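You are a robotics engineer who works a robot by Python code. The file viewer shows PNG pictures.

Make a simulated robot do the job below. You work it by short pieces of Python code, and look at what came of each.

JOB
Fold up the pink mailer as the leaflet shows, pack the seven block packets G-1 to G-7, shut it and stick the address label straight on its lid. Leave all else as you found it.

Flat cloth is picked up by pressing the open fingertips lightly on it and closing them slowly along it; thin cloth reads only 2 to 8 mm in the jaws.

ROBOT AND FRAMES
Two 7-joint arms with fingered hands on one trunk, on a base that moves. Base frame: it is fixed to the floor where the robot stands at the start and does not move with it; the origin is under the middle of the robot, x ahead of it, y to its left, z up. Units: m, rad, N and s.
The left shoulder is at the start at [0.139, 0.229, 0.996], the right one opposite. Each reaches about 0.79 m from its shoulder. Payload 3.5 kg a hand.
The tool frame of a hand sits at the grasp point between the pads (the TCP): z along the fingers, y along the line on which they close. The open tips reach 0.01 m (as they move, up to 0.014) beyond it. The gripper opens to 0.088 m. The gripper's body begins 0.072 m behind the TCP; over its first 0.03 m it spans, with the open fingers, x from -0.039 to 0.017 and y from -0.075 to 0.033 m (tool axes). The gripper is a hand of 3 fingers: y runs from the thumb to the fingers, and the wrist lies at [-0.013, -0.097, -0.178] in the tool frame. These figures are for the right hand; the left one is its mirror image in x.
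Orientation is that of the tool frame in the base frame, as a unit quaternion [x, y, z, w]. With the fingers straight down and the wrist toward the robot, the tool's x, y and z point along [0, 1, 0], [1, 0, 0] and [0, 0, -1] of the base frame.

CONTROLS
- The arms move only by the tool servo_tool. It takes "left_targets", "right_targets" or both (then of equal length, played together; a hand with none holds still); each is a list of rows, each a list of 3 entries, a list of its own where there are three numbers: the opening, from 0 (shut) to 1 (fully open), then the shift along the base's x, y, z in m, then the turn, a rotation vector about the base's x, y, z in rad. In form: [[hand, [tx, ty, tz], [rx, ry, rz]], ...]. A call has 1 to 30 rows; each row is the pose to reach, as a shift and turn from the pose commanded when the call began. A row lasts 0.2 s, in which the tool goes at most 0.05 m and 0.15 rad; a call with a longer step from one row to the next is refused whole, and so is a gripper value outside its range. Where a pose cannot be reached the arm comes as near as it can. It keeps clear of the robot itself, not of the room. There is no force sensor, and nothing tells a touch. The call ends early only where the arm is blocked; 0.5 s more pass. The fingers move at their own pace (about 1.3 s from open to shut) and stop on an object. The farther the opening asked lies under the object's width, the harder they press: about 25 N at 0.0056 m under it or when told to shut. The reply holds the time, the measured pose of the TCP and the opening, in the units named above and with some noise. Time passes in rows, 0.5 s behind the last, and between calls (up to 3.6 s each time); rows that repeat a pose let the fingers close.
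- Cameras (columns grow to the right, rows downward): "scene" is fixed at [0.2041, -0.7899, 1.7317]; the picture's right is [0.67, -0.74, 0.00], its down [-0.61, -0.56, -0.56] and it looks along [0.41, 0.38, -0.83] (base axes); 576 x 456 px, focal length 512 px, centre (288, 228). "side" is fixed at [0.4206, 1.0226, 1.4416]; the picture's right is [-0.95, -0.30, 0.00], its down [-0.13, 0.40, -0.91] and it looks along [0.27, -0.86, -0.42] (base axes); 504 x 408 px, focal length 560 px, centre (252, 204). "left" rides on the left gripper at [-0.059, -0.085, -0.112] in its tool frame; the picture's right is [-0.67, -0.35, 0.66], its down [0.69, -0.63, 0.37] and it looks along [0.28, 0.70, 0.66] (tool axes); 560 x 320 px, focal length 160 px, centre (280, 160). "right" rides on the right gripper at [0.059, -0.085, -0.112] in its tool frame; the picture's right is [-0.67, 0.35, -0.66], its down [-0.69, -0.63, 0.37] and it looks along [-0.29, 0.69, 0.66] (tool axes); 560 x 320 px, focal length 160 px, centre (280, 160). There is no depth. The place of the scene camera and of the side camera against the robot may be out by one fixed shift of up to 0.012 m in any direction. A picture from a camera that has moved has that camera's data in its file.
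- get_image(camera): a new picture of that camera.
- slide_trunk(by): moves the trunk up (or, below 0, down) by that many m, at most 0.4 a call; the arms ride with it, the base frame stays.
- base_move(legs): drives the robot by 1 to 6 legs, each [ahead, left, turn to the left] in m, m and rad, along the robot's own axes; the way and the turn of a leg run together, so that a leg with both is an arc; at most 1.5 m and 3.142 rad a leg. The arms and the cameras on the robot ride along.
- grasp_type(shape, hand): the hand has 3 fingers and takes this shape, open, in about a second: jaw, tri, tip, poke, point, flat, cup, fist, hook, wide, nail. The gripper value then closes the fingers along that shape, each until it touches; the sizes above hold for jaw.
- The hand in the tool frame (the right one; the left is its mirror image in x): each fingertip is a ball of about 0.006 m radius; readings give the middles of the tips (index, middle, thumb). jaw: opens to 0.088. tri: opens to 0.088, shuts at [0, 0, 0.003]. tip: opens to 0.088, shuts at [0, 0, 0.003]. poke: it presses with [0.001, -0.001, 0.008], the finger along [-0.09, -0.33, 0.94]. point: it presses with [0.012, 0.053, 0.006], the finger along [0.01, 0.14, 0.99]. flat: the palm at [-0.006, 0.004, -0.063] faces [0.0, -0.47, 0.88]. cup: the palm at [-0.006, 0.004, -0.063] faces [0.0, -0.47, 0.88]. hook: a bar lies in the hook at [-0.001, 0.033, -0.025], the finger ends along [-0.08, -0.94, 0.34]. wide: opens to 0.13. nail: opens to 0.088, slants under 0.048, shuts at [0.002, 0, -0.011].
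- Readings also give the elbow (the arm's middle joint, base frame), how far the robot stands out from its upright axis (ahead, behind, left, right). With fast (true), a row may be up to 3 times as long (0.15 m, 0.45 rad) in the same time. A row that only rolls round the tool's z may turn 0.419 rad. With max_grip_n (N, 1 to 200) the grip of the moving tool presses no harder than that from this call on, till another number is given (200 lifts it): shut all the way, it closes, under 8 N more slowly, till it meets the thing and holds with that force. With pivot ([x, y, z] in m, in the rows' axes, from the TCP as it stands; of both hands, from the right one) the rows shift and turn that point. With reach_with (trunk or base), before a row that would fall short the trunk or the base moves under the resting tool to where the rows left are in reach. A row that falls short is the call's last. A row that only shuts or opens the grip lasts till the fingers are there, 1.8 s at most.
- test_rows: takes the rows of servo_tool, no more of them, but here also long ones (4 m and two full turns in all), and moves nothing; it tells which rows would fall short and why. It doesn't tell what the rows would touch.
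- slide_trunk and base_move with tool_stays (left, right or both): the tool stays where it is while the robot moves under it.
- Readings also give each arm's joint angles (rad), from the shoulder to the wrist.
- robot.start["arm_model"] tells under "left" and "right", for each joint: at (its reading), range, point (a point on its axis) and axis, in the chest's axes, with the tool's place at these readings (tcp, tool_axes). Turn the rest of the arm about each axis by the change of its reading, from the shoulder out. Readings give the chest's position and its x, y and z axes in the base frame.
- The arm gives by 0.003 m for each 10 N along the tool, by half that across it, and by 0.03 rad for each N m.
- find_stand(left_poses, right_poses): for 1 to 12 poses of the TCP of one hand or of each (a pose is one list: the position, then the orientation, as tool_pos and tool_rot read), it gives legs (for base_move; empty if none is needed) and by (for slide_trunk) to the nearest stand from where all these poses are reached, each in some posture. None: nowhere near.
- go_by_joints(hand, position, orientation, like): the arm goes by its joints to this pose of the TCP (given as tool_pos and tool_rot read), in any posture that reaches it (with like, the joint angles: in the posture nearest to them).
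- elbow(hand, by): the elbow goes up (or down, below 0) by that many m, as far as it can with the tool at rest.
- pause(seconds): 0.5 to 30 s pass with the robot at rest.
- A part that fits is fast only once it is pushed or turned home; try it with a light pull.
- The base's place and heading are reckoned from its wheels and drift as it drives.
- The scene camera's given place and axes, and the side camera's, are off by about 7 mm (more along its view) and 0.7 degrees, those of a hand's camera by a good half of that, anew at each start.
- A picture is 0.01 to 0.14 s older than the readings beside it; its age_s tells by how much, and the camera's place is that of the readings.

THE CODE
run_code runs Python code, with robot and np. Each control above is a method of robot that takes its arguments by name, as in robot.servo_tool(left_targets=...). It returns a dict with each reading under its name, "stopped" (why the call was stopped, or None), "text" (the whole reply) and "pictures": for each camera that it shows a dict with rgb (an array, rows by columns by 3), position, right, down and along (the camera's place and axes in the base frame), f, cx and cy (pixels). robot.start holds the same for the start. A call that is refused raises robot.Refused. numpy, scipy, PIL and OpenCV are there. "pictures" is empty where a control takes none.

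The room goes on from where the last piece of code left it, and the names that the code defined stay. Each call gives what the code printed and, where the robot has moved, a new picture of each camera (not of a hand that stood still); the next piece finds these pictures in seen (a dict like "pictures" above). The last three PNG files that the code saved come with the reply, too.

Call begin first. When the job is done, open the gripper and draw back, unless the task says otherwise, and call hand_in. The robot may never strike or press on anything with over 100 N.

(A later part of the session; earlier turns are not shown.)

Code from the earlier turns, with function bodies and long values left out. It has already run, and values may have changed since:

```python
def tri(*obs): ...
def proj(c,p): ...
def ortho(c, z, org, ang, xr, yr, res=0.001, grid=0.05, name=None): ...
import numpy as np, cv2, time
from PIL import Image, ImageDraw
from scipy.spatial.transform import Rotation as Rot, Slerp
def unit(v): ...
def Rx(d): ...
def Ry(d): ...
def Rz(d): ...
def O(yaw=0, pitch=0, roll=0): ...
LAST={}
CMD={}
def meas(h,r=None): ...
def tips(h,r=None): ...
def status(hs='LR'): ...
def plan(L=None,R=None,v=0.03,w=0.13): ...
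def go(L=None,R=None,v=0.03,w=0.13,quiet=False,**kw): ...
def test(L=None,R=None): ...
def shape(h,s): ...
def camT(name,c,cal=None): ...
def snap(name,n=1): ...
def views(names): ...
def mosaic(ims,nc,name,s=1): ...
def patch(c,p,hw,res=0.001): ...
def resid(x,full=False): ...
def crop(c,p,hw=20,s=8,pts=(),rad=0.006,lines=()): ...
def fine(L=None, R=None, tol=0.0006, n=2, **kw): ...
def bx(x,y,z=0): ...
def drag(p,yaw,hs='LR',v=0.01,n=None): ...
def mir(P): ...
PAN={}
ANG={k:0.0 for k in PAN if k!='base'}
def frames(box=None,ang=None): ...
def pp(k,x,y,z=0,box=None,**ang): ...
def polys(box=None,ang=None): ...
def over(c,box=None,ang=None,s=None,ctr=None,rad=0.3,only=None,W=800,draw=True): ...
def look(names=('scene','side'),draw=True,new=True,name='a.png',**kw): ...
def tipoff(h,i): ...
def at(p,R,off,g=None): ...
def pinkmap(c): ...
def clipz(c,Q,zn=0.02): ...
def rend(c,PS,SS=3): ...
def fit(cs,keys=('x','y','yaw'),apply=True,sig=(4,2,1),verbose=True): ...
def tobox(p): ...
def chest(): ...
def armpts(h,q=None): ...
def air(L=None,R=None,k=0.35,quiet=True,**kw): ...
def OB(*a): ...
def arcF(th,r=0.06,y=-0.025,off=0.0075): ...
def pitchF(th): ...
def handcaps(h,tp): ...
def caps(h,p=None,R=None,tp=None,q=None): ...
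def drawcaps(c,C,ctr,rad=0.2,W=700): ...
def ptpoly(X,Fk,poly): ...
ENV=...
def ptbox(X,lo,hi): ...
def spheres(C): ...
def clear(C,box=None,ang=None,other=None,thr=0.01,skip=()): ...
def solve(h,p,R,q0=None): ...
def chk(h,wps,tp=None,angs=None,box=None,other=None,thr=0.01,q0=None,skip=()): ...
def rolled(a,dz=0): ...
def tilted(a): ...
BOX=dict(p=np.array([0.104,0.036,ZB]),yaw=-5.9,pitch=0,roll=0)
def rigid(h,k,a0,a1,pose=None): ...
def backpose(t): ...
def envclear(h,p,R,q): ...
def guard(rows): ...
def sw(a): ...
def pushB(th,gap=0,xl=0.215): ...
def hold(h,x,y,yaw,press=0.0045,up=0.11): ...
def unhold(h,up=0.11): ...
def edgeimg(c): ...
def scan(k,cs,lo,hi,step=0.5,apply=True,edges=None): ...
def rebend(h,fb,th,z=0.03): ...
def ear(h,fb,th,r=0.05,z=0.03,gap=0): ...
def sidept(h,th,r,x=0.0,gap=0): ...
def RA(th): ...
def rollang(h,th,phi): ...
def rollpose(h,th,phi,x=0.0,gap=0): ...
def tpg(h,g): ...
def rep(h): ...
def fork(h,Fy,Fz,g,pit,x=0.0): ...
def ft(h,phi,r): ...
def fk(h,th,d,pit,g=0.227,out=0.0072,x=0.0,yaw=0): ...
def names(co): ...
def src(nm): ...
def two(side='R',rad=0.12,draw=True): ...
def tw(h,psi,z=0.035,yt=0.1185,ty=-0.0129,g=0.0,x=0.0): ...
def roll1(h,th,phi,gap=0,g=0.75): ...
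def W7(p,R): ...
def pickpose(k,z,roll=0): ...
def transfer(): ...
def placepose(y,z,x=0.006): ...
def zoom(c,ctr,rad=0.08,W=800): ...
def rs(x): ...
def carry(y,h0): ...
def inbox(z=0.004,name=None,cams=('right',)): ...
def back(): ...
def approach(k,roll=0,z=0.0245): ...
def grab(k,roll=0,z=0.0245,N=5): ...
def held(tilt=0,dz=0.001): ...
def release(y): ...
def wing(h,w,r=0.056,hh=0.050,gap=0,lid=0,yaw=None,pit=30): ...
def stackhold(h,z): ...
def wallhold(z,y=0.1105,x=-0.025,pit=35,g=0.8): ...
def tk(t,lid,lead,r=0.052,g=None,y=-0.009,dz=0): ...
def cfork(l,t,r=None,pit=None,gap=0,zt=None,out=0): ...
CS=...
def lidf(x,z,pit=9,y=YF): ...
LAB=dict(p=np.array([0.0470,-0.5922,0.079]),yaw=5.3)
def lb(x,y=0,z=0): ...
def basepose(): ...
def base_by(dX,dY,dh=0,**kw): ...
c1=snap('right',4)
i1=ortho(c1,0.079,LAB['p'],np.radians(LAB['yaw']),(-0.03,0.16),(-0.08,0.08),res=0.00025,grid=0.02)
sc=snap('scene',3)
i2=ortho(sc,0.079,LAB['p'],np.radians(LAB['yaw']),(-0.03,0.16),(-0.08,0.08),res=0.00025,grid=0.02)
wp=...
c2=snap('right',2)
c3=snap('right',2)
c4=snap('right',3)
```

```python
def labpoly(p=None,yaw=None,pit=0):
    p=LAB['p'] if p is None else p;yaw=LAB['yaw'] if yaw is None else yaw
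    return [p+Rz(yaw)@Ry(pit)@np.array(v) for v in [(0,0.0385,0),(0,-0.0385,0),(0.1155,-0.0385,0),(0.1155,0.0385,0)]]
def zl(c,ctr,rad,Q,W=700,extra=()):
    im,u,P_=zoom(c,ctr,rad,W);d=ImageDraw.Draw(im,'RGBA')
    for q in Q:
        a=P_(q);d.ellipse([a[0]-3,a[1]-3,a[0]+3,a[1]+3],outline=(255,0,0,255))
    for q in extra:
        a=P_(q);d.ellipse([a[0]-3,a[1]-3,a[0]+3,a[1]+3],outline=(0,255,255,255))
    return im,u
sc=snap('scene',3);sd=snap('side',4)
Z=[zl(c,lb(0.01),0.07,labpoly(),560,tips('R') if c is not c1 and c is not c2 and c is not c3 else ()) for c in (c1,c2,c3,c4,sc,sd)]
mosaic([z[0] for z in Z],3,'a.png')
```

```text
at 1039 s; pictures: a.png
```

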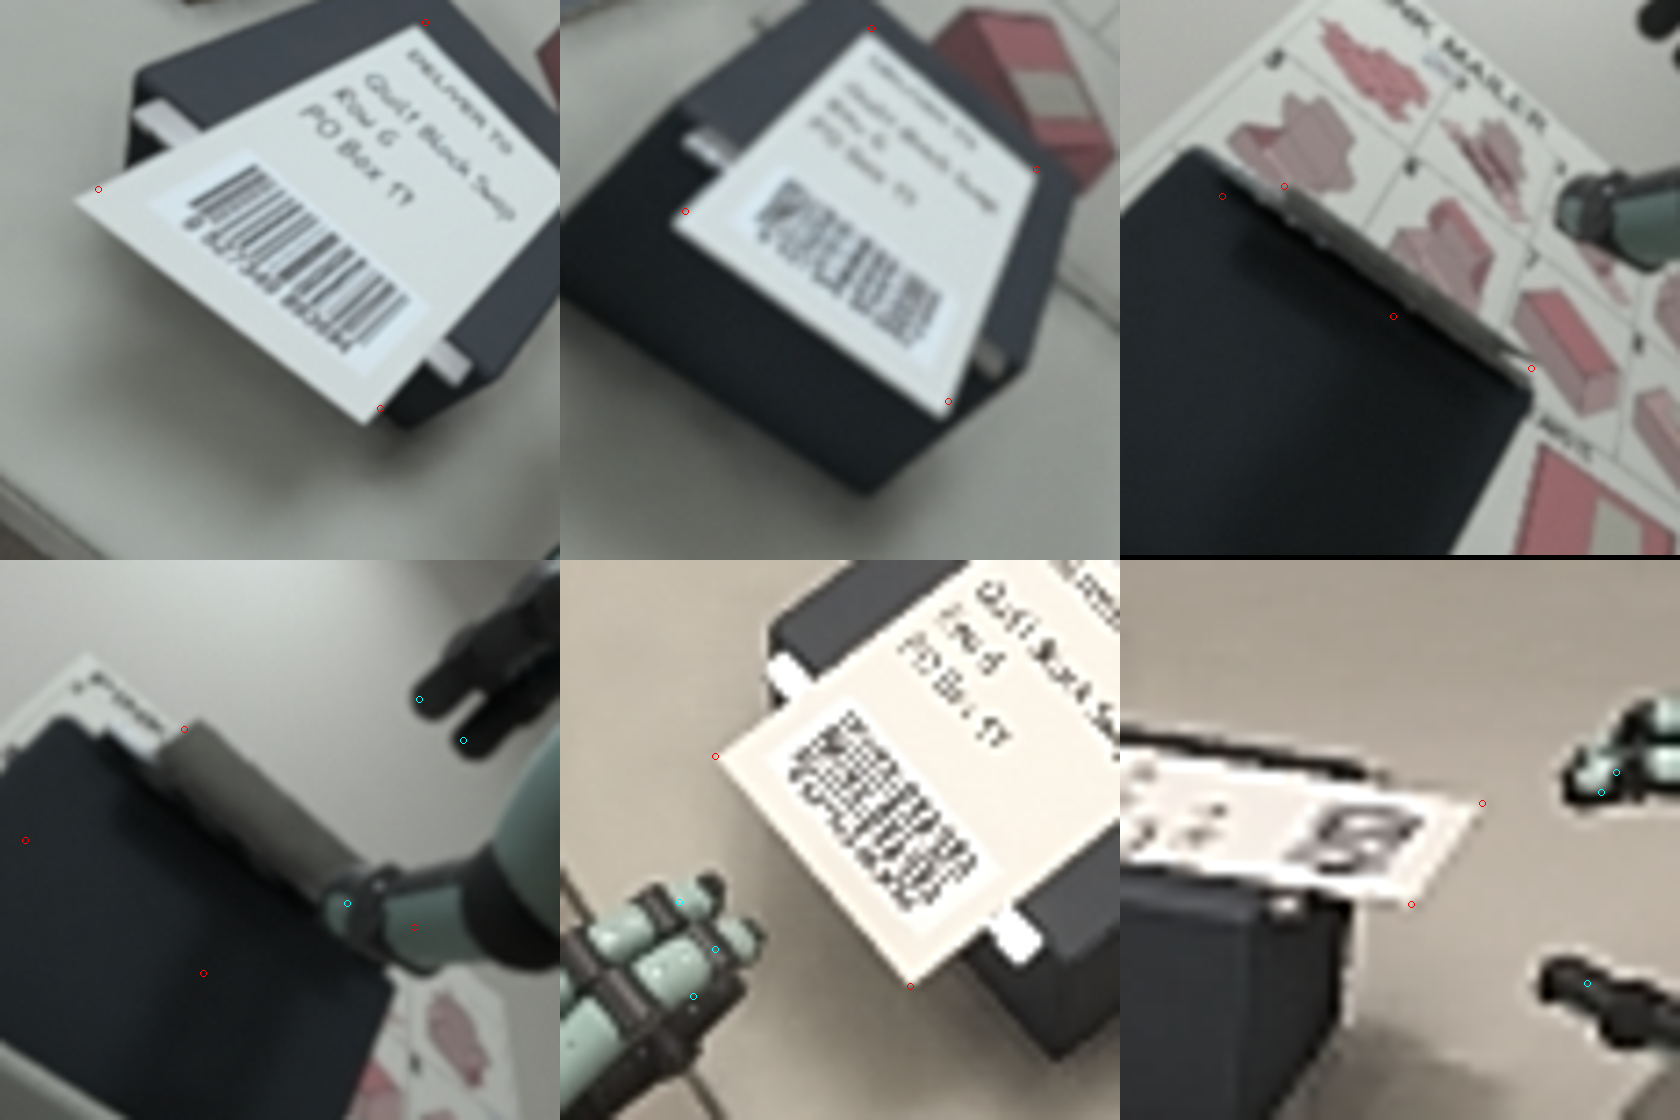

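```python
pl,e=tri((c1,Z[0][1](74,202)),(c2,Z[1][1](112,223)),(c3,Z[2][1](176,189)),(c4,Z[3][1](199,159)));print(pl,e)
pr,e=tri((c1,Z[0][1](364,425)),(c2,Z[1][1](384,419)),(c3,Z[2][1](417,364)));print(pr,e)
pb,e=tri((c1,Z[0][1](416,25)),(c2,Z[1][1](307,32)));print(pb,e)
print((pl+pr)/2,np.linalg.norm(pl-pr),np.degrees(np.arctan2(*(pb-pl)[[1,0]])),np.degrees(np.arctan2(*(pl-pr)[[1,0]]))-90)
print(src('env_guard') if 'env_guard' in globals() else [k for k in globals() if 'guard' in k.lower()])
import inspect
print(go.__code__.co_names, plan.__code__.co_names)
```

```text
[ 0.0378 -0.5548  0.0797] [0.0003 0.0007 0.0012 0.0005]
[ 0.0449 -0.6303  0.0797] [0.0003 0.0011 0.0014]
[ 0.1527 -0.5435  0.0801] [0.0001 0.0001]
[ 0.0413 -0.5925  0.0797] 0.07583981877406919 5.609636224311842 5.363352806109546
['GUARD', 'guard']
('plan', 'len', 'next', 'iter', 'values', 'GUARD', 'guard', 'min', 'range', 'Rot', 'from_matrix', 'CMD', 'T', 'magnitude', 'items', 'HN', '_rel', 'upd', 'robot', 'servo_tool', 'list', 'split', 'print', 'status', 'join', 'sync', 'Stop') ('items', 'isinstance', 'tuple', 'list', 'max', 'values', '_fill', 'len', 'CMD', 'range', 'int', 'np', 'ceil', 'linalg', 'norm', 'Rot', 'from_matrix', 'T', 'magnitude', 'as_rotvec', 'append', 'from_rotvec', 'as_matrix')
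at 1039 s; pictures: none, as the robot has not moved
```

```python
LAB.update(p=np.array([0.0413,-0.5925,0.0797]),yaw=5.4)
ENV['printer']=([0.066,-0.65,0],[0.19,-0.515,0.079])
RL=O(5.4,90)
def fixto(h,p,R,g=None,n=2,**kw):
    # go there, then trim the command until the reading agrees
    go(**{h:(p,R,g)},quiet=True,**kw)
    for i in range(n):
        pm,Rm=meas(h);e=p-pm;rv=Rot.from_matrix(R@Rm.T).as_rotvec()
        if np.linalg.norm(e)<0.0008 and np.linalg.norm(rv)<0.005: break
        CMD[h][0]=CMD[h][0]-0.6*e;CMD[h][1]=Rot.from_rotvec(-0.6*rv).as_matrix()@CMD[h][1]
        go(**{h:(p,R,g)},quiet=True,**kw)
    status(h)
fixto('R',lb(-0.02,0.001,0),RL,0.25)
fixto('R',lb(0.007,0.001,0),RL,0.25,v=0.01)
c4=snap('right',3);sc=snap('scene',3);sd=snap('side',4)
Z=[zl(c,lb(0.01),0.06,labpoly(),560,tips('R')) for c in (c4,sc,sd)]
mosaic([z[0] for z in Z],3,'a.png');print((tips('R')-LAB['p'])@Rz(LAB['yaw']))
```

```text
R p [ 0.0205 -0.5908  0.0806] err mm [-0.8  2.6  0.9] deg [0.  0.2 0.1] w 0.0211 q [ 0.07  0.64 -0.22  1.67  0.35  0.98 -0.29] elb [-0.43 -0.64  0.06]
R p [ 0.0469 -0.5903  0.081 ] err mm [-1.3  0.6  1.3] deg [0.1 0.2 0.1] w 0.0211 q [ 0.15  0.62 -0.23  1.6   0.36  0.95 -0.27] elb [-0.41 -0.63  0.06]
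[[ 0.0092  0.0067  0.0169]
 [ 0.0105 -0.0074  0.0182]
 [ 0.0085  0.0005 -0.016 ]]
at 1043 s; pictures: scene, right, side, a.png
```

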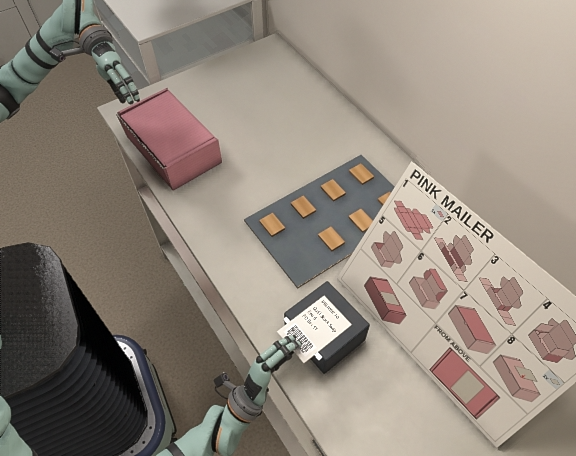

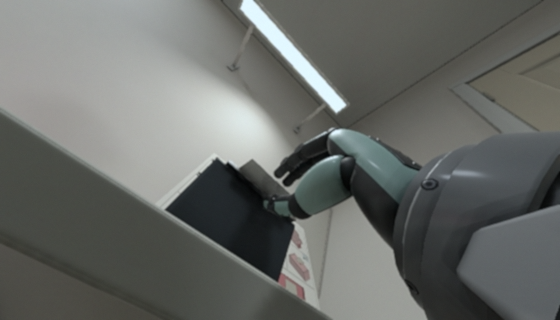

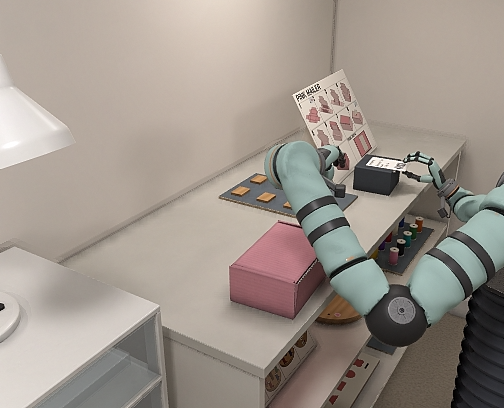

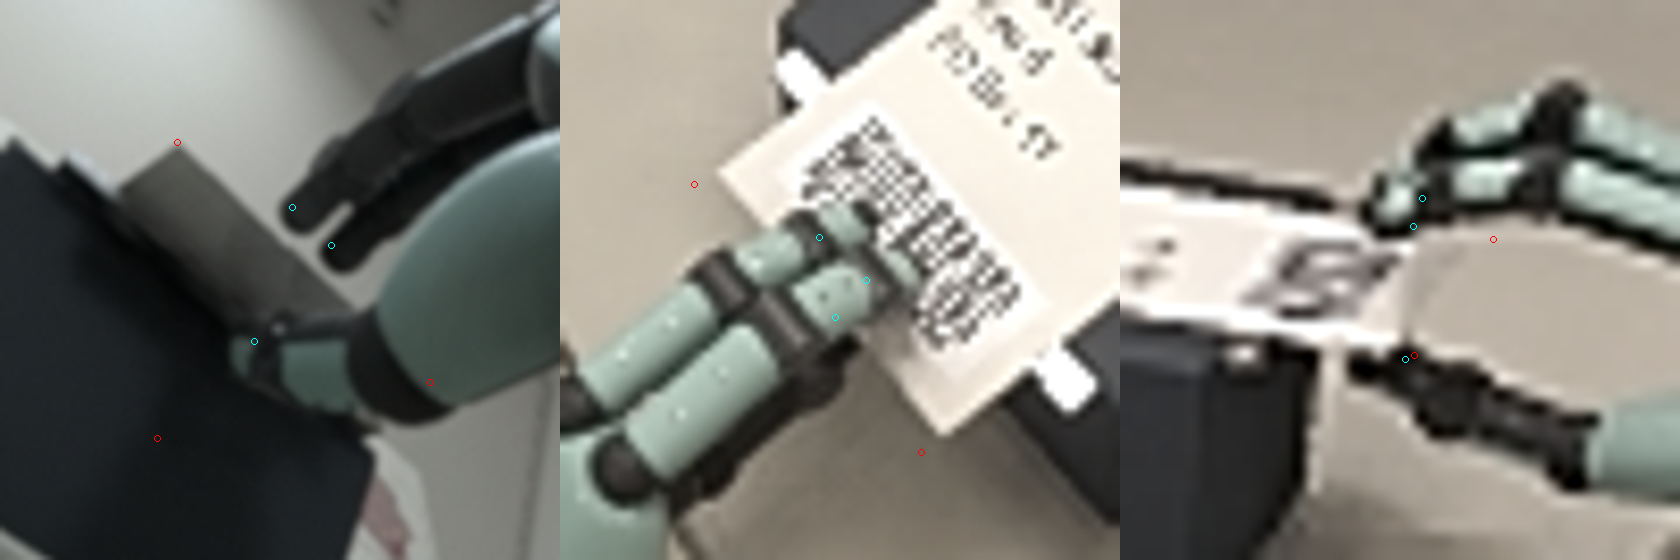

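```python
go(R=[(lb(0.008,0.001,-0.0005),RL,0.25)],quiet=True)
go(R=[(None,None,g) for g in (0.18,0.1,0.0,0,0,0,0)],max_grip_n=12)
print(LAST['right_fingertips'])
c4=snap('right',3);sc=snap('scene',3);sd=snap('side',4)
Z=[zl(c,lb(0.03),0.08,labpoly(),560,tips('R')) for c in (c4,sc,sd)]
mosaic([z[0] for z in Z],3,'a.png');print((tips('R')-LAB['p'])@Rz(LAB['yaw']))
```

```text
R p [ 0.0483 -0.5918  0.0805] err mm [-0.9 -1.   1.3] deg [0.1 0.2 0.1] w 0.0 q [ 0.15  0.62 -0.23  1.6   0.35  0.96 -0.27] elb [-0.41 -0.64  0.06]
[[0.0048, 0.0039, 0.0029], [-0.0094, 0.0053, 0.0031], [0.0001, -0.0048, 0.0016]]
[[ 0.0099  0.0049  0.0047]
 [ 0.0102 -0.0094  0.0061]
 [ 0.0086  0.0002 -0.004 ]]
at 1046 s; pictures: scene, right, side, a.png
```

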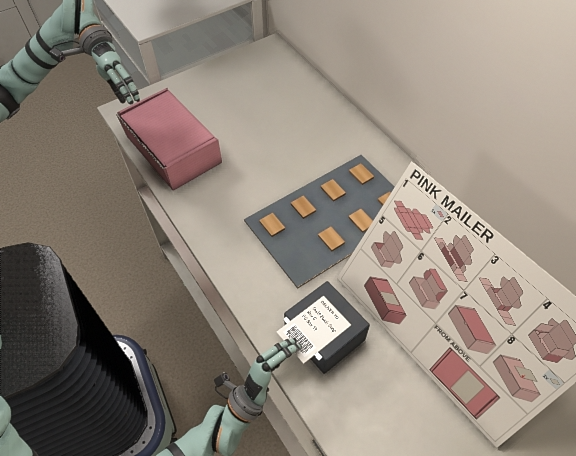

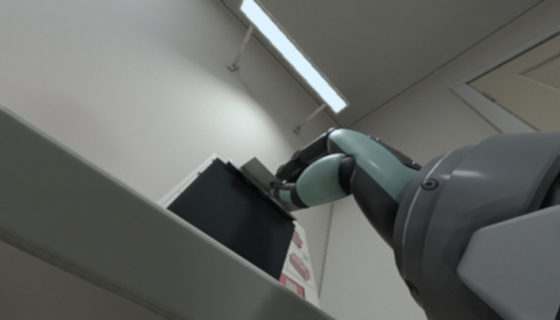

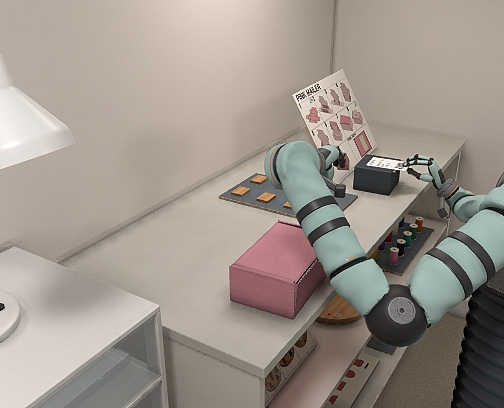

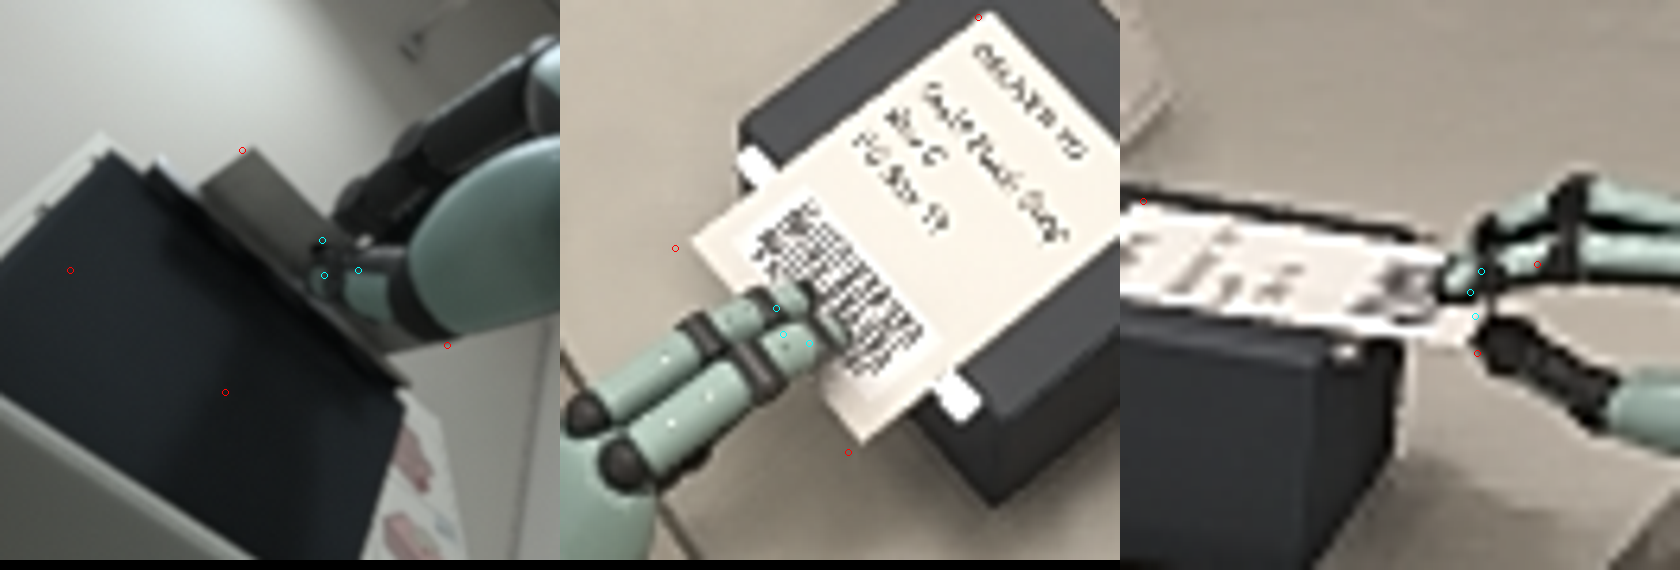

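```python
go(R=[(lb(0.004,0.001,0.015),RL)],v=0.003)
print(LAST['right_fingertips'])
def lview(ctr,rad=0.09,Q=(),name='a.png',cams=('right','scene','side'),W=560):
    global Z,CS
    CS={n:snap(n,3) for n in cams}
    Z=[zl(CS[n],ctr,rad,Q,W,tips('R')) for n in cams]
    mosaic([z[0] for z in Z],min(3,len(cams)),name)
lview(lb(0.04,0,0.01))
```

```text
R p [ 0.0454 -0.594   0.0956] err mm [ 0.3 -2.8  0.9] deg [0.1 0.2 0.1] w 0.0 q [ 0.13  0.64 -0.2   1.66  0.39  0.9  -0.27] elb [-0.41 -0.64  0.06]
[[0.0048, 0.0039, 0.0029], [-0.0101, 0.0039, 0.0039], [0.0001, -0.0048, 0.0016]]
at 1048 s; pictures: scene, right, side, a.png
```

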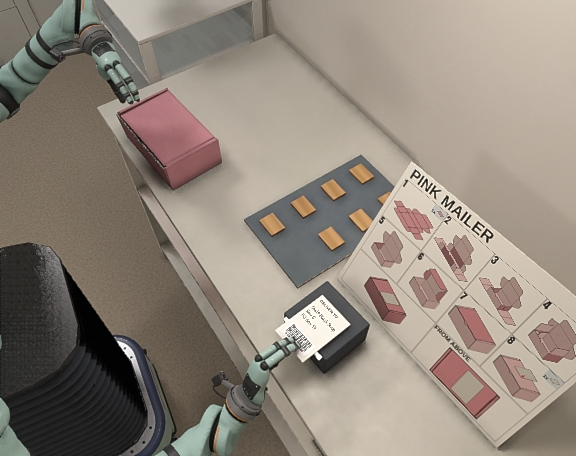

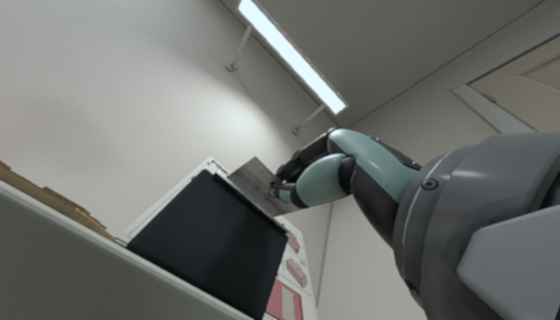

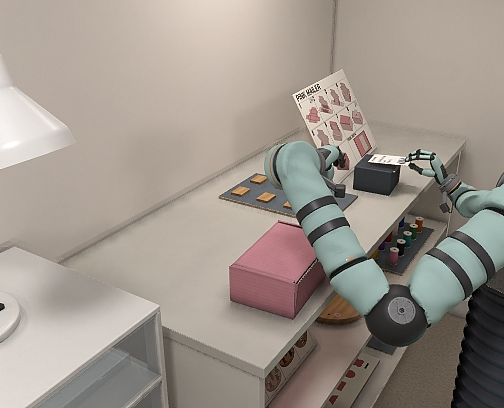

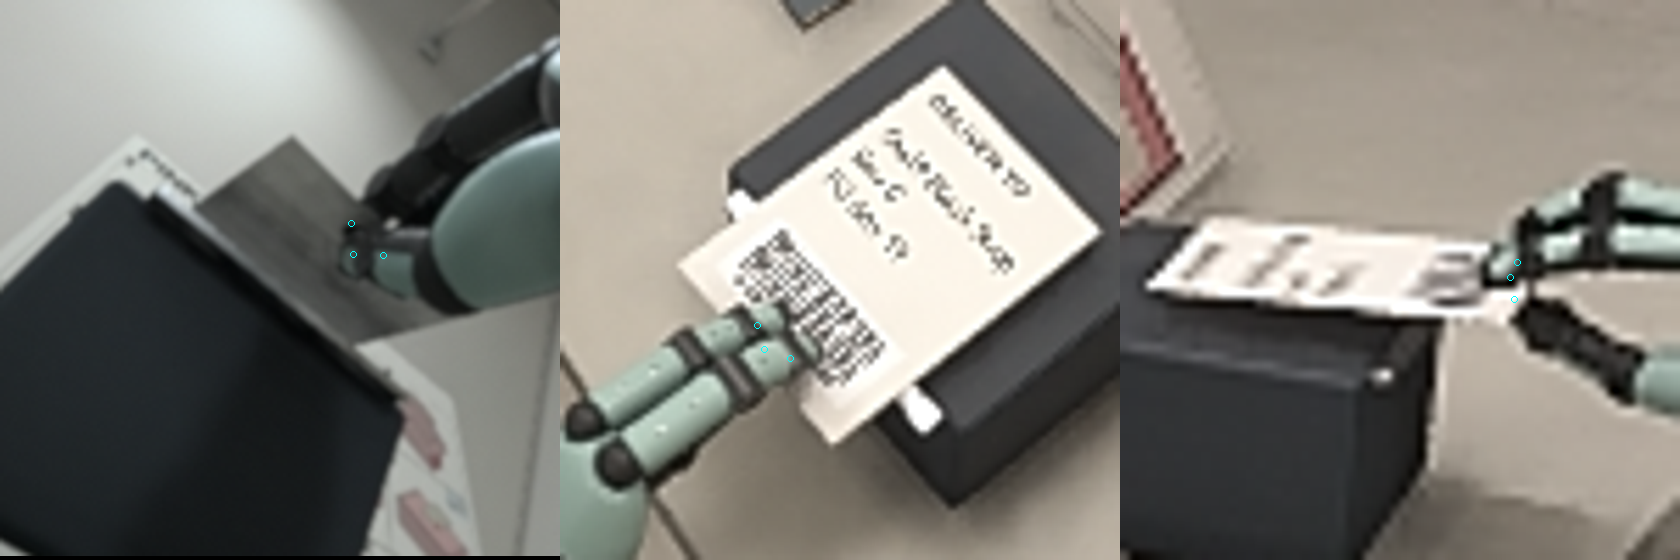

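```python
go(R=[(lb(-0.01,0.001,0.04),RL),(lb(-0.03,0.02,0.09),RL)],v=0.012)
print(LAST['right_fingertips'],LAST['right_grip_width'])
p,R=meas('R')
lview(p+R@[0,0,0.045],0.09,cams=('right','scene','side'))
```

```text
R p [ 0.01   -0.5763  0.1704] err mm [ 0.5 -0.9  0.7] deg [ 0.   0.3 -0.2] w 0.0 q [-0.    0.65 -0.07  2.01  0.59  0.63 -0.33] elb [-0.46 -0.64  0.07]
[[0.0048, 0.0039, 0.0029], [-0.0101, 0.0039, 0.0039], [0.0001, -0.0048, 0.0016]] 0.0
at 1050 s; pictures: scene, right, side, a.png
```

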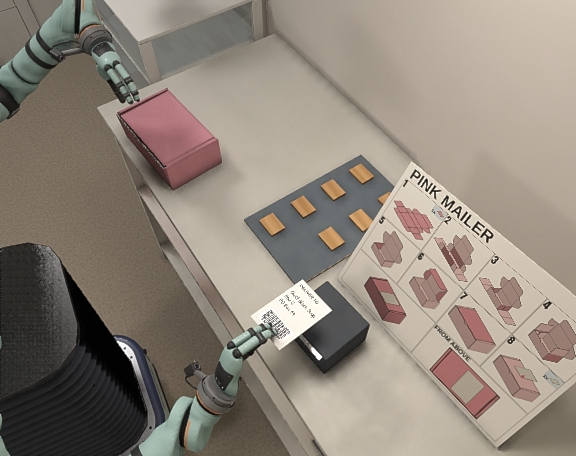

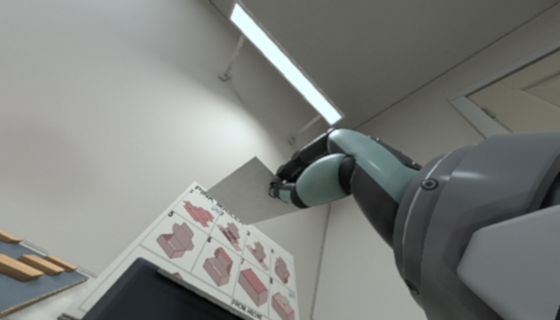

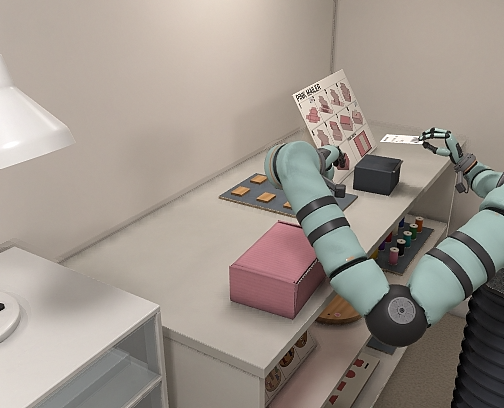

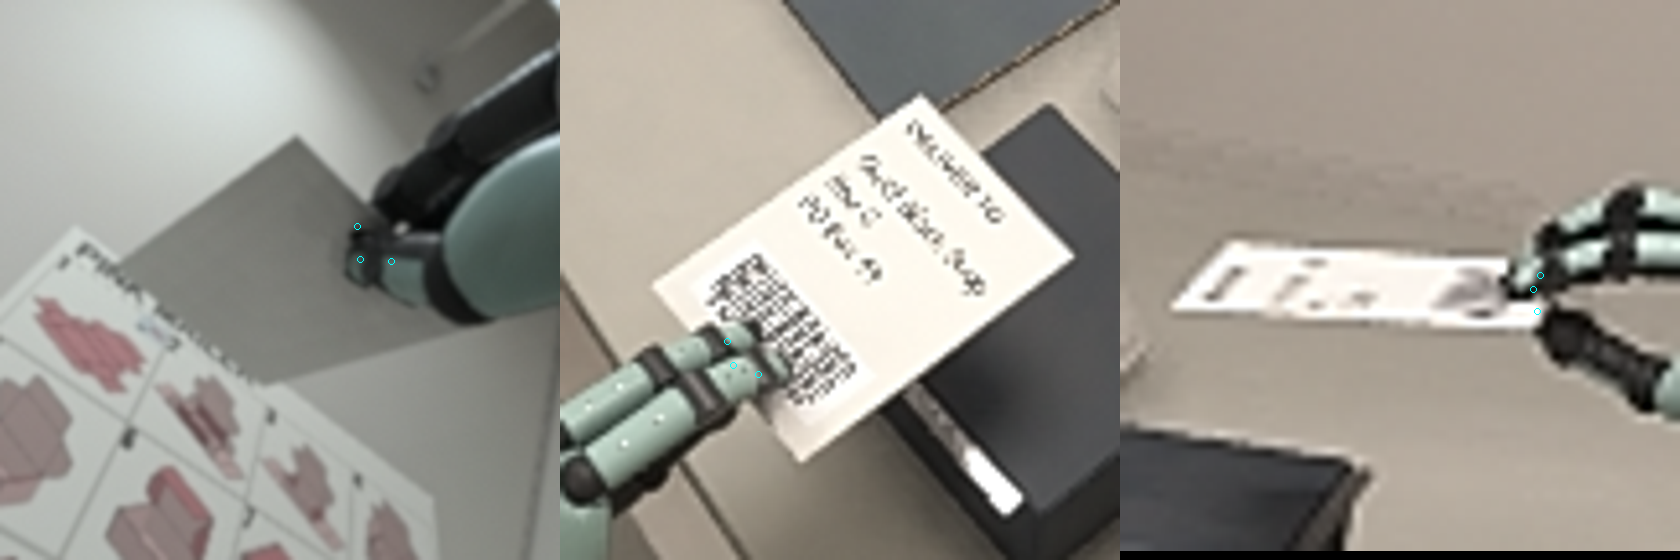

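```python
base_by(0,0.27);status()
print(LAST['right_fingertips'])
sc=snap('scene',3);sd=snap('side',3)
b,a=fit([sc,sd],('x','y','yaw'),apply=False)
chk('R',[(np.array([0.0,-0.15,0.18]),OB(0,90)),(bx(-0.052,-0.0195,0.16),OB(0,85)),(bx(-0.052,-0.0195,0.104),OB(0,80))],thr=0.03)
for pit in (0,20,35):
  for yw in (-90,-70): chk('L',[(bx(0.048,-0.0195,0.095),OB(yw,pit))],thr=0.0,skip=list(PAN))
```

```text
None (array([-0.4469,  0.0557]), np.float64(-7.830762451075943))
L p [0.0274 0.2582 0.2411] err mm [0. 0. 0.] deg [0. 0. 0.] w 0.0718 q [ 0.48  1.    0.3   1.91  2.62 -1.66 -0.26] elb [-0.2   0.52  0.17]
R p [ 0.0078 -0.2994  0.1697] err mm [0. 0. 0.] deg [0. 0. 0.] w 0.0 q [-0.    0.65 -0.07  2.02  0.59  0.63 -0.33] elb [-0.45 -0.37  0.07]
[[0.0048, 0.0039, 0.0029], [-0.0101, 0.0039, 0.0039], [0.0001, -0.0048, 0.0016]]
fit [0.1085 0.0245 0.0063] {'yaw': 4.7, 'pitch': 0.0, 'roll': 0.0} {} rms 0.129
0  [ 0.   0.3 -0.3  2.2  0.5  0.4 -0.7] 
1  [ 0.2 -0.2 -0.5  1.9  0.4  0.4 -0.9] 
2  [ 0.1 -0.2 -0.5  1.8  0.4  0.4 -0.9] F/tip2 4, lid/tip2 1, tuck/tip2 2
0  [ 1.3  0.5 -0.6  1.2  1.8 -1.6 -0.1] 
0  [ 1.2  0.6 -0.7  1.4  1.6 -1.5  0.3] 
0  [ 1.1  0.5 -0.4  1.3  1.9 -1.4 -0.4] 
0  [ 0.9  0.5 -0.4  1.6  1.4 -1.2  0. ] 
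0  [ 0.9  0.4 -0.2  1.3  1.9 -1.4 -0.6] 
0  [ 0.8  0.3 -0.2  1.6  1.4 -1.1 -0.3]
at 1052 s; pictures: scene, right, left, side
```

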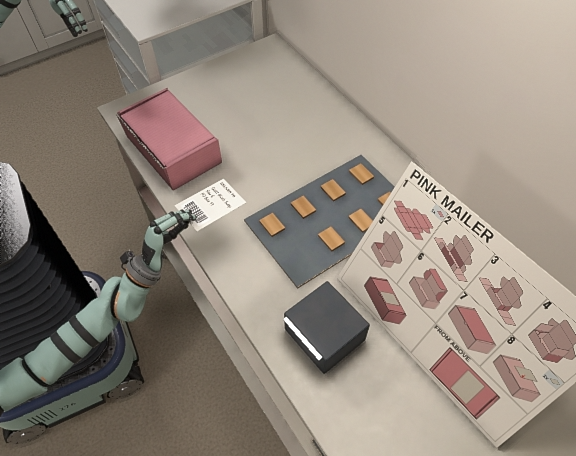

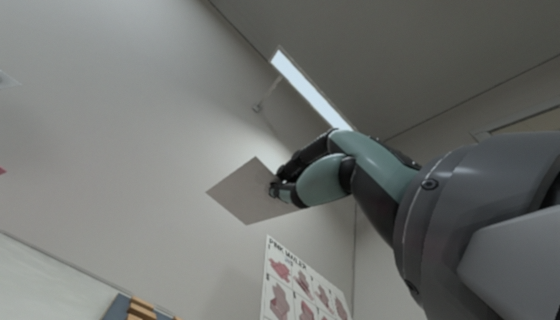

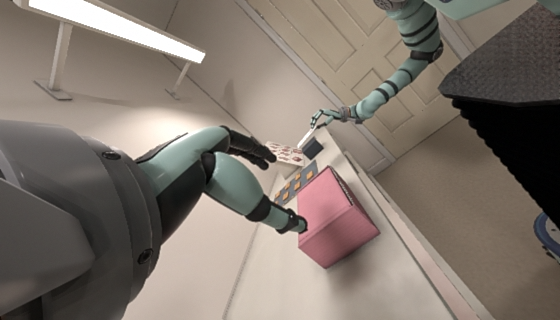

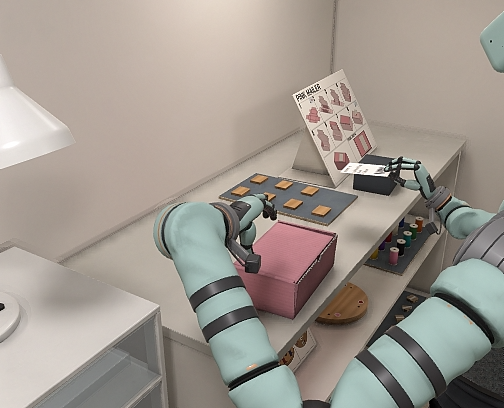

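```python
base_by(0,0.06)
shape('L','poke')
from scipy.ndimage import map_coordinates
from scipy.optimize import least_squares
LW,LL=0.0765,0.1150
def rect(p,R,l=None,w=None):
    l=l or LL;w=w or LW
    return np.array([p+R@np.array(v) for v in [(0,w/2,0),(0,-w/2,0),(l,-w/2,0),(l,w/2,0)]])
def edgepts(c,Q,rng=3,n=25,ch=lambda x:x.mean(-1),sign=1,thr=6,edges=(0,1,2,3)):
    # sub-pixel edge points near the outline Q (bright inside if sign=1)
    I=cv2.GaussianBlur(ch(c['rgb'].astype(np.float32)),(0,0),0.6);U=proj(c,Q);ctr=U.mean(0);out=[]
    for i in edges:
        a,b=U[i],U[(i+1)%4];t=unit(b-a);nv=np.array([-t[1],t[0]]);nv*=np.sign(nv@((a+b)/2-ctr))
        for s in np.linspace(0.08,0.92,n):
            m=a+s*(b-a);d=np.arange(-rng-0.5,rng+0.51,0.1);X=m+d[:,None]*nv
            if X.min()<2 or X[:,0].max()>I.shape[1]-2 or X[:,1].max()>I.shape[0]-2: continue
            v=map_coordinates(I,[X[:,1]-0.5,X[:,0]-0.5],order=3,prefilter=False);g=-(v[10:]-v[:-10]);g=np.abs(g) if sign==0 else g*sign
            k=g.argmax()
            if g[k]>thr and 0<k<len(g)-1: out.append((i,m+d[k+5]*nv))
    return out
def edgeres(c,Q,E):
    U=proj(c,Q);r=[]
    for i,x in E:
        a,b=U[i],U[(i+1)%4];t=unit(b-a);r.append(t[0]*(x-a)[1]-t[1]*(x-a)[0])
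    return np.array(r)
cr=snap('right',3);p,R=meas('R')
im,u,P_=zoom(cr,p+R@[0,0,0.03],0.08,900);im.save('a.png')
print(LAST['right_fingertips'])
```

```text
None (array([-0.4437,  0.1205]), np.float64(-7.945354010102106))
L poke [[-0.0021, 0.0005, 0.0023], [0.0074, -0.0016, -0.0353], [-0.0121, 0.0019, -0.0308]] None
[[0.0048, 0.0039, 0.0029], [-0.0101, 0.0039, 0.0039], [0.0001, -0.0048, 0.0016]]
at 1055 s; pictures: scene, right, left, side, a.png
```

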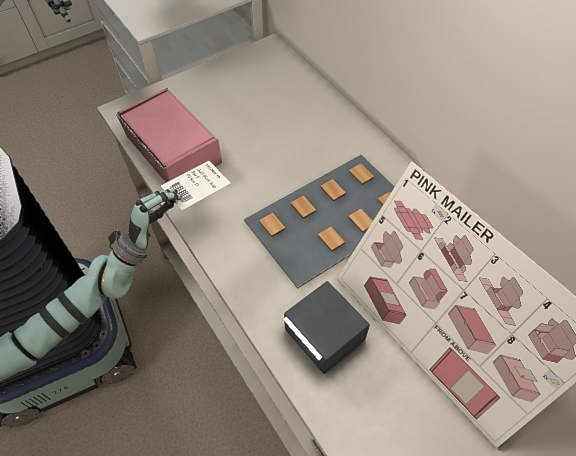

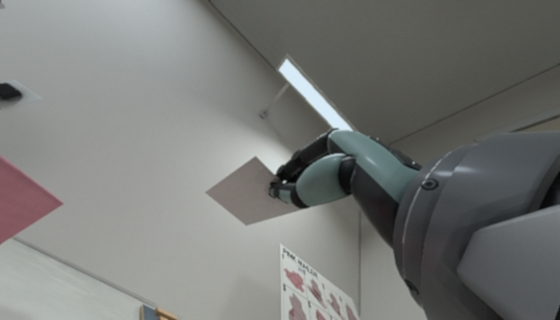

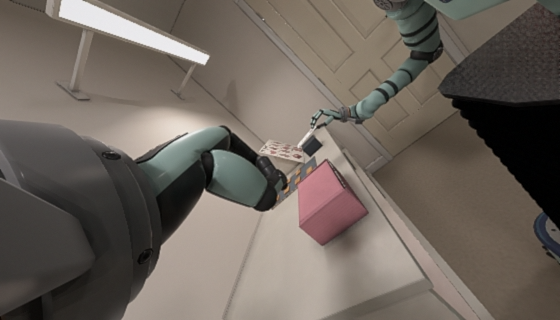

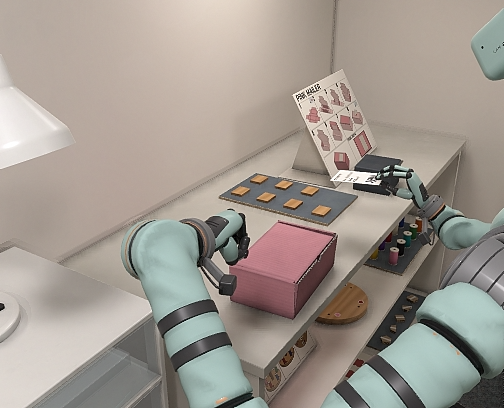

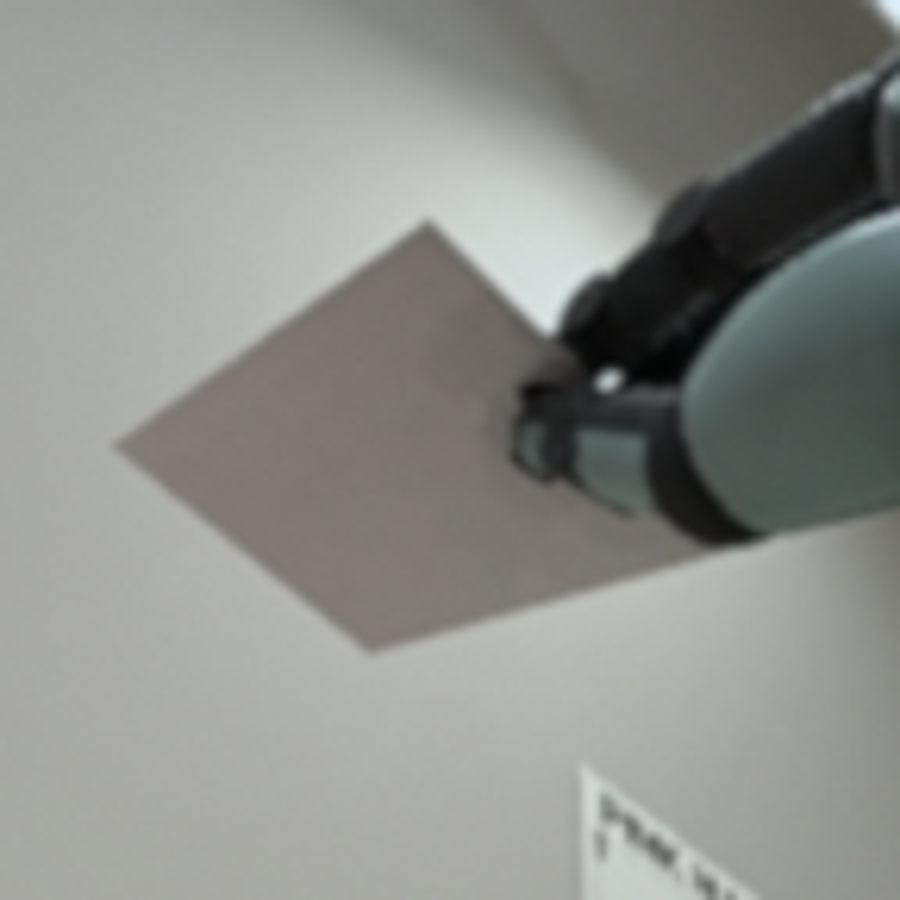

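```python
sc=snap('scene',4);sd=snap('side',4)
def pose6(x,p0,R0): return p0+R0@(x[:3]*0.001),R0@Rz(x[5])@Ry(x[4])@Rx(x[3])
M0=O(0,90).T   # label axes in the tool frame for a level pinch
p0,R0=p+R@[0,0,-0.007],R@M0
obs=[(0,u(429,216)),(3,u(111,444)),(2,u(372,657))]
def f(x):
    Q=rect(*pose6(x,p0,R0));return np.r_[np.concatenate([proj(cr,Q[i])-np.array(uv) for i,uv in obs]),edgeres(cr,Q,[(1,np.array(u(700,548))),(0,np.array(u(548,335)))]),0.2*x[2]]
x=least_squares(f,np.zeros(6)).x;print(x.round(1),f(x).round(2))
Q=rect(*pose6(x,p0,R0));off=np.array([0.003,-0.002,0])
for it,rg in enumerate((4,2,1.5)):
    Er=edgepts(cr,Q,rg,sign=-1);Es=edgepts(sc,Q+off,rg,ch=lambda a:a[...,1]);Ed=edgepts(sd,Q+off,rg,ch=lambda a:a[...,1])
    def f(y):
        Q=rect(*pose6(y[:6],p0,R0));o=y[6:9]*0.001
        return np.r_[edgeres(cr,Q,Er),edgeres(sc,Q+o,Es),edgeres(sd,Q+o,Ed),0.3*y[8]]
    s=least_squares(f,np.r_[x,off*1000],loss='cauchy',f_scale=0.3);x=s.x[:6];off=s.x[6:]*0.001;Q=rect(*pose6(x,p0,R0))
    print(s.x.round(1),len(Er),len(Es),len(Ed),np.median(np.abs(s.fun)).round(2))
pl,Rl=pose6(x,p0,R0);HL=((pl-p)@R,R.T@Rl)
mosaic([zl(c,Q.mean(0),0.09,Q+o,560)[0] for c,o in ((cr,0),(sc,off),(sd,off))],3,'a.png')
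```

```text
[ 0.2 -1.   3.7  0.8  4.7 -0.1] [-0.21 -0.23  0.16  0.52 -0.32 -0.56  0.54  0.18  0.73]
[-0.9 -1.4  2.2  0.7  4.2  0.3  2.9 -0.4 -0.2] 94 100 100 0.1
[-0.7 -1.4  2.2  0.7  4.2  0.3  2.8 -0.4 -0.3] 91 96 95 0.1
[-0.7 -1.4  2.3  0.7  4.2  0.3  2.8 -0.4 -0.3] 91 87 95 0.1
at 1055 s; pictures: a.png
```

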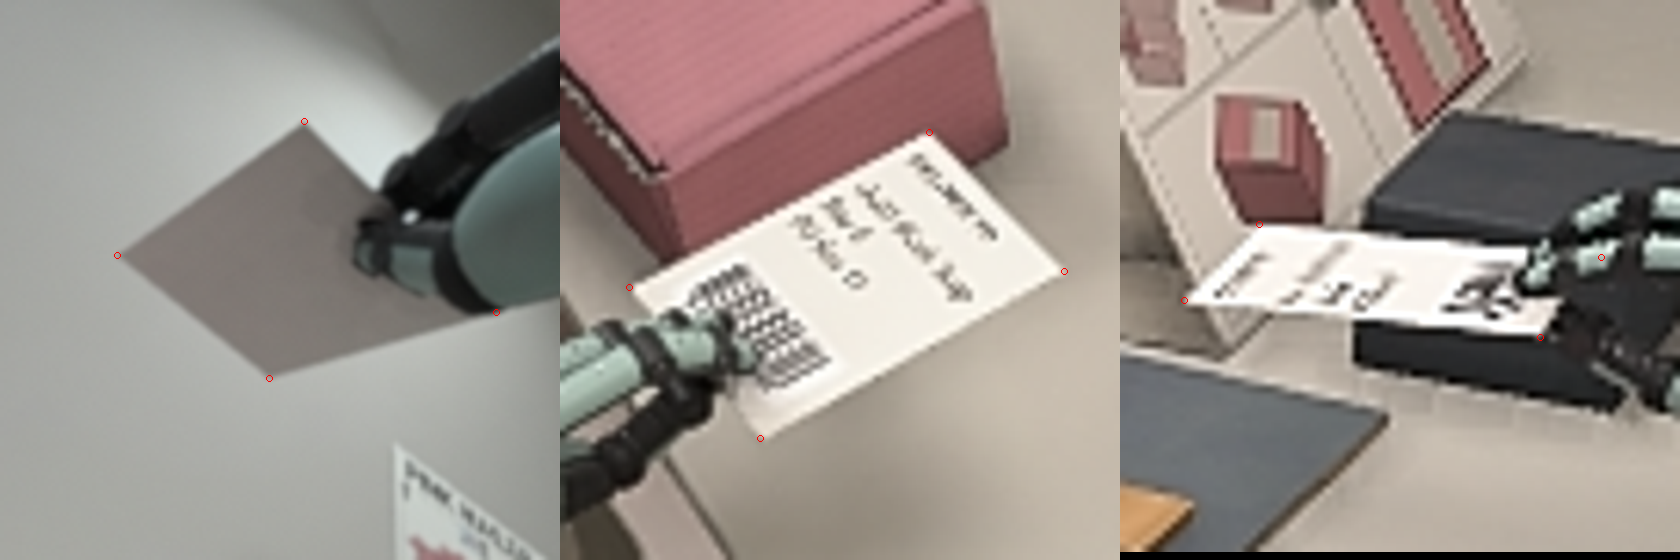

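```python
BOX['p']=np.array([0.1057,0.0249,0.0063]);BOX['yaw']=4.7;ANG['lid']=91.5
HL=(HL[0]-np.array([0,0.001,0]),HL[1])
def labhand(xf,y,zf,tilt,yaw=0,roll=0,g=None):
    Rl=Rz(BOX['yaw']+yaw)@Ry(tilt)@Rx(roll);pl=bx(xf,y,zf)-Rl@[LL,0,0]
    Rh=Rl@HL[1].T;return (pl-Rh@HL[0],Rh,g)
wr=[labhand(0.0585,-0.15,0.15,5),labhand(0.0585,-0.0195,0.14,8),labhand(0.0585,-0.0195,0.115,12)]
chk('R',wr+[labhand(0.0585,-0.0195,0.083,12)],thr=0.02)
TIPL=np.array([-0.0021,0.0005,0.0023])
def poke(x,y,z,yaw=-80,pit=15): return at(bx(x,y,z),OB(yaw,pit),TIPL)
wl=[poke(0.03,0.15,0.20),poke(0.05,0.06,0.14)]
chk('L',wl+[poke(0.047,-0.0195,0.092)],thr=0.02,other=caps('R',*labhand(0.0585,-0.0195,0.083,12)[:2]))
test(L=wl+wl[-1:],R=wr);
```

```text
0  [ 0.2  0.3 -0.2  1.9  0.6  0.5 -0.6] 
1  [ 0.2 -0.  -0.4  1.9  0.5  0.4 -0.8] 
2  [ 0.1 -0.1 -0.4  1.9  0.5  0.3 -0.8] 
3  [ 0.2  0.  -0.4  1.8  0.5  0.4 -0.8] F/thb 1, lid/tip2 5, tuck/tip2 5
0  [ 1.1  0.9 -0.4  1.7  2.  -1.5  0. ] 
1  [ 1.1  0.6 -0.5  1.5  1.8 -1.4 -0. ] 
2  [ 1.2  0.4 -0.6  1.3  1.6 -1.2 -0.1] B/tip0 19, lid/tip0 3
every row is in reach
left fingertips at the last pose, as now bent (base frame): [[0.726, 0.075, 0.922], [0.735, 0.087, 0.958], [0.716, 0.082, 0.955]]
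right fingertips at the last pose, as now bent (base frame): [[0.621, 0.02, 0.921], [0.618, 0.005, 0.921], [0.618, 0.015, 0.913]]
at 1055 s; pictures: scene, side
```

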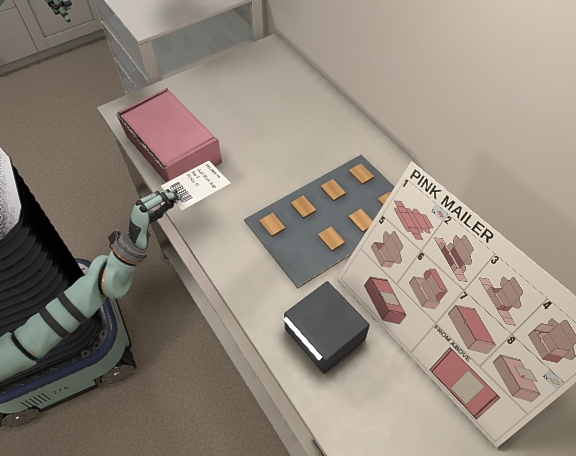

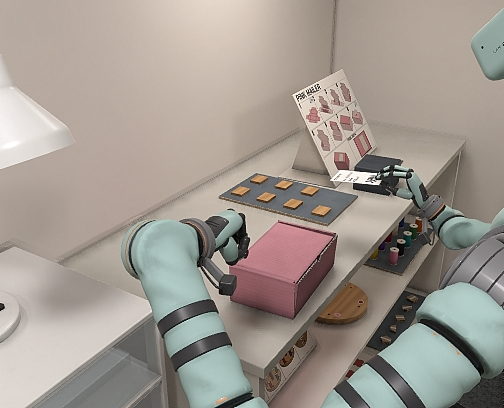

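```python
wr=[labhand(0.0585,-0.15,0.15,5),labhand(0.0585,-0.0195,0.14,10),labhand(0.0585,-0.0195,0.112,14)]
air(R=wr,v=0.02,quiet=False)
air(L=wl,quiet=False)
print(LAST['right_fingertips'],LAST['left_fingertips'])
CS={n:snap(n,3) for n in ('left','right','scene','side')}
mosaic([over(CS[n],ctr=bx(0,-0.01,0.09),rad=0.15,only=('lid','F','SR','SL','TL','TR'),W=800) for n in CS],2,'a.png')
```

```text
R p [0.0596 0.0037 0.1422] err mm [-2.   0.7 -1.3] deg [-0.1  0.   0.1] w 0.0 q [ 0.12 -0.07 -0.38  1.97  0.59  0.22 -0.88] elb [-0.4  -0.09  0.01]
L p [0.1519 0.0884 0.1484] err mm [-0.5 -1.9  0. ] deg [ 0.1 -0.1 -0.2] w 0.0 q [ 1.11  0.6  -0.44  1.53  1.74 -1.43 -0.01] elb [-0.06  0.41  0.18]
[[0.0027, 0.0031, 0.0034], [-0.0092, 0.0054, 0.0018], [-0.0003, -0.0041, 0.001]] [[-0.0021, 0.0005, 0.0023], [0.0082, -0.0036, -0.0403], [-0.0054, -0.0037, -0.0339]]
at 1062 s; pictures: scene, right, left, side, a.png
```

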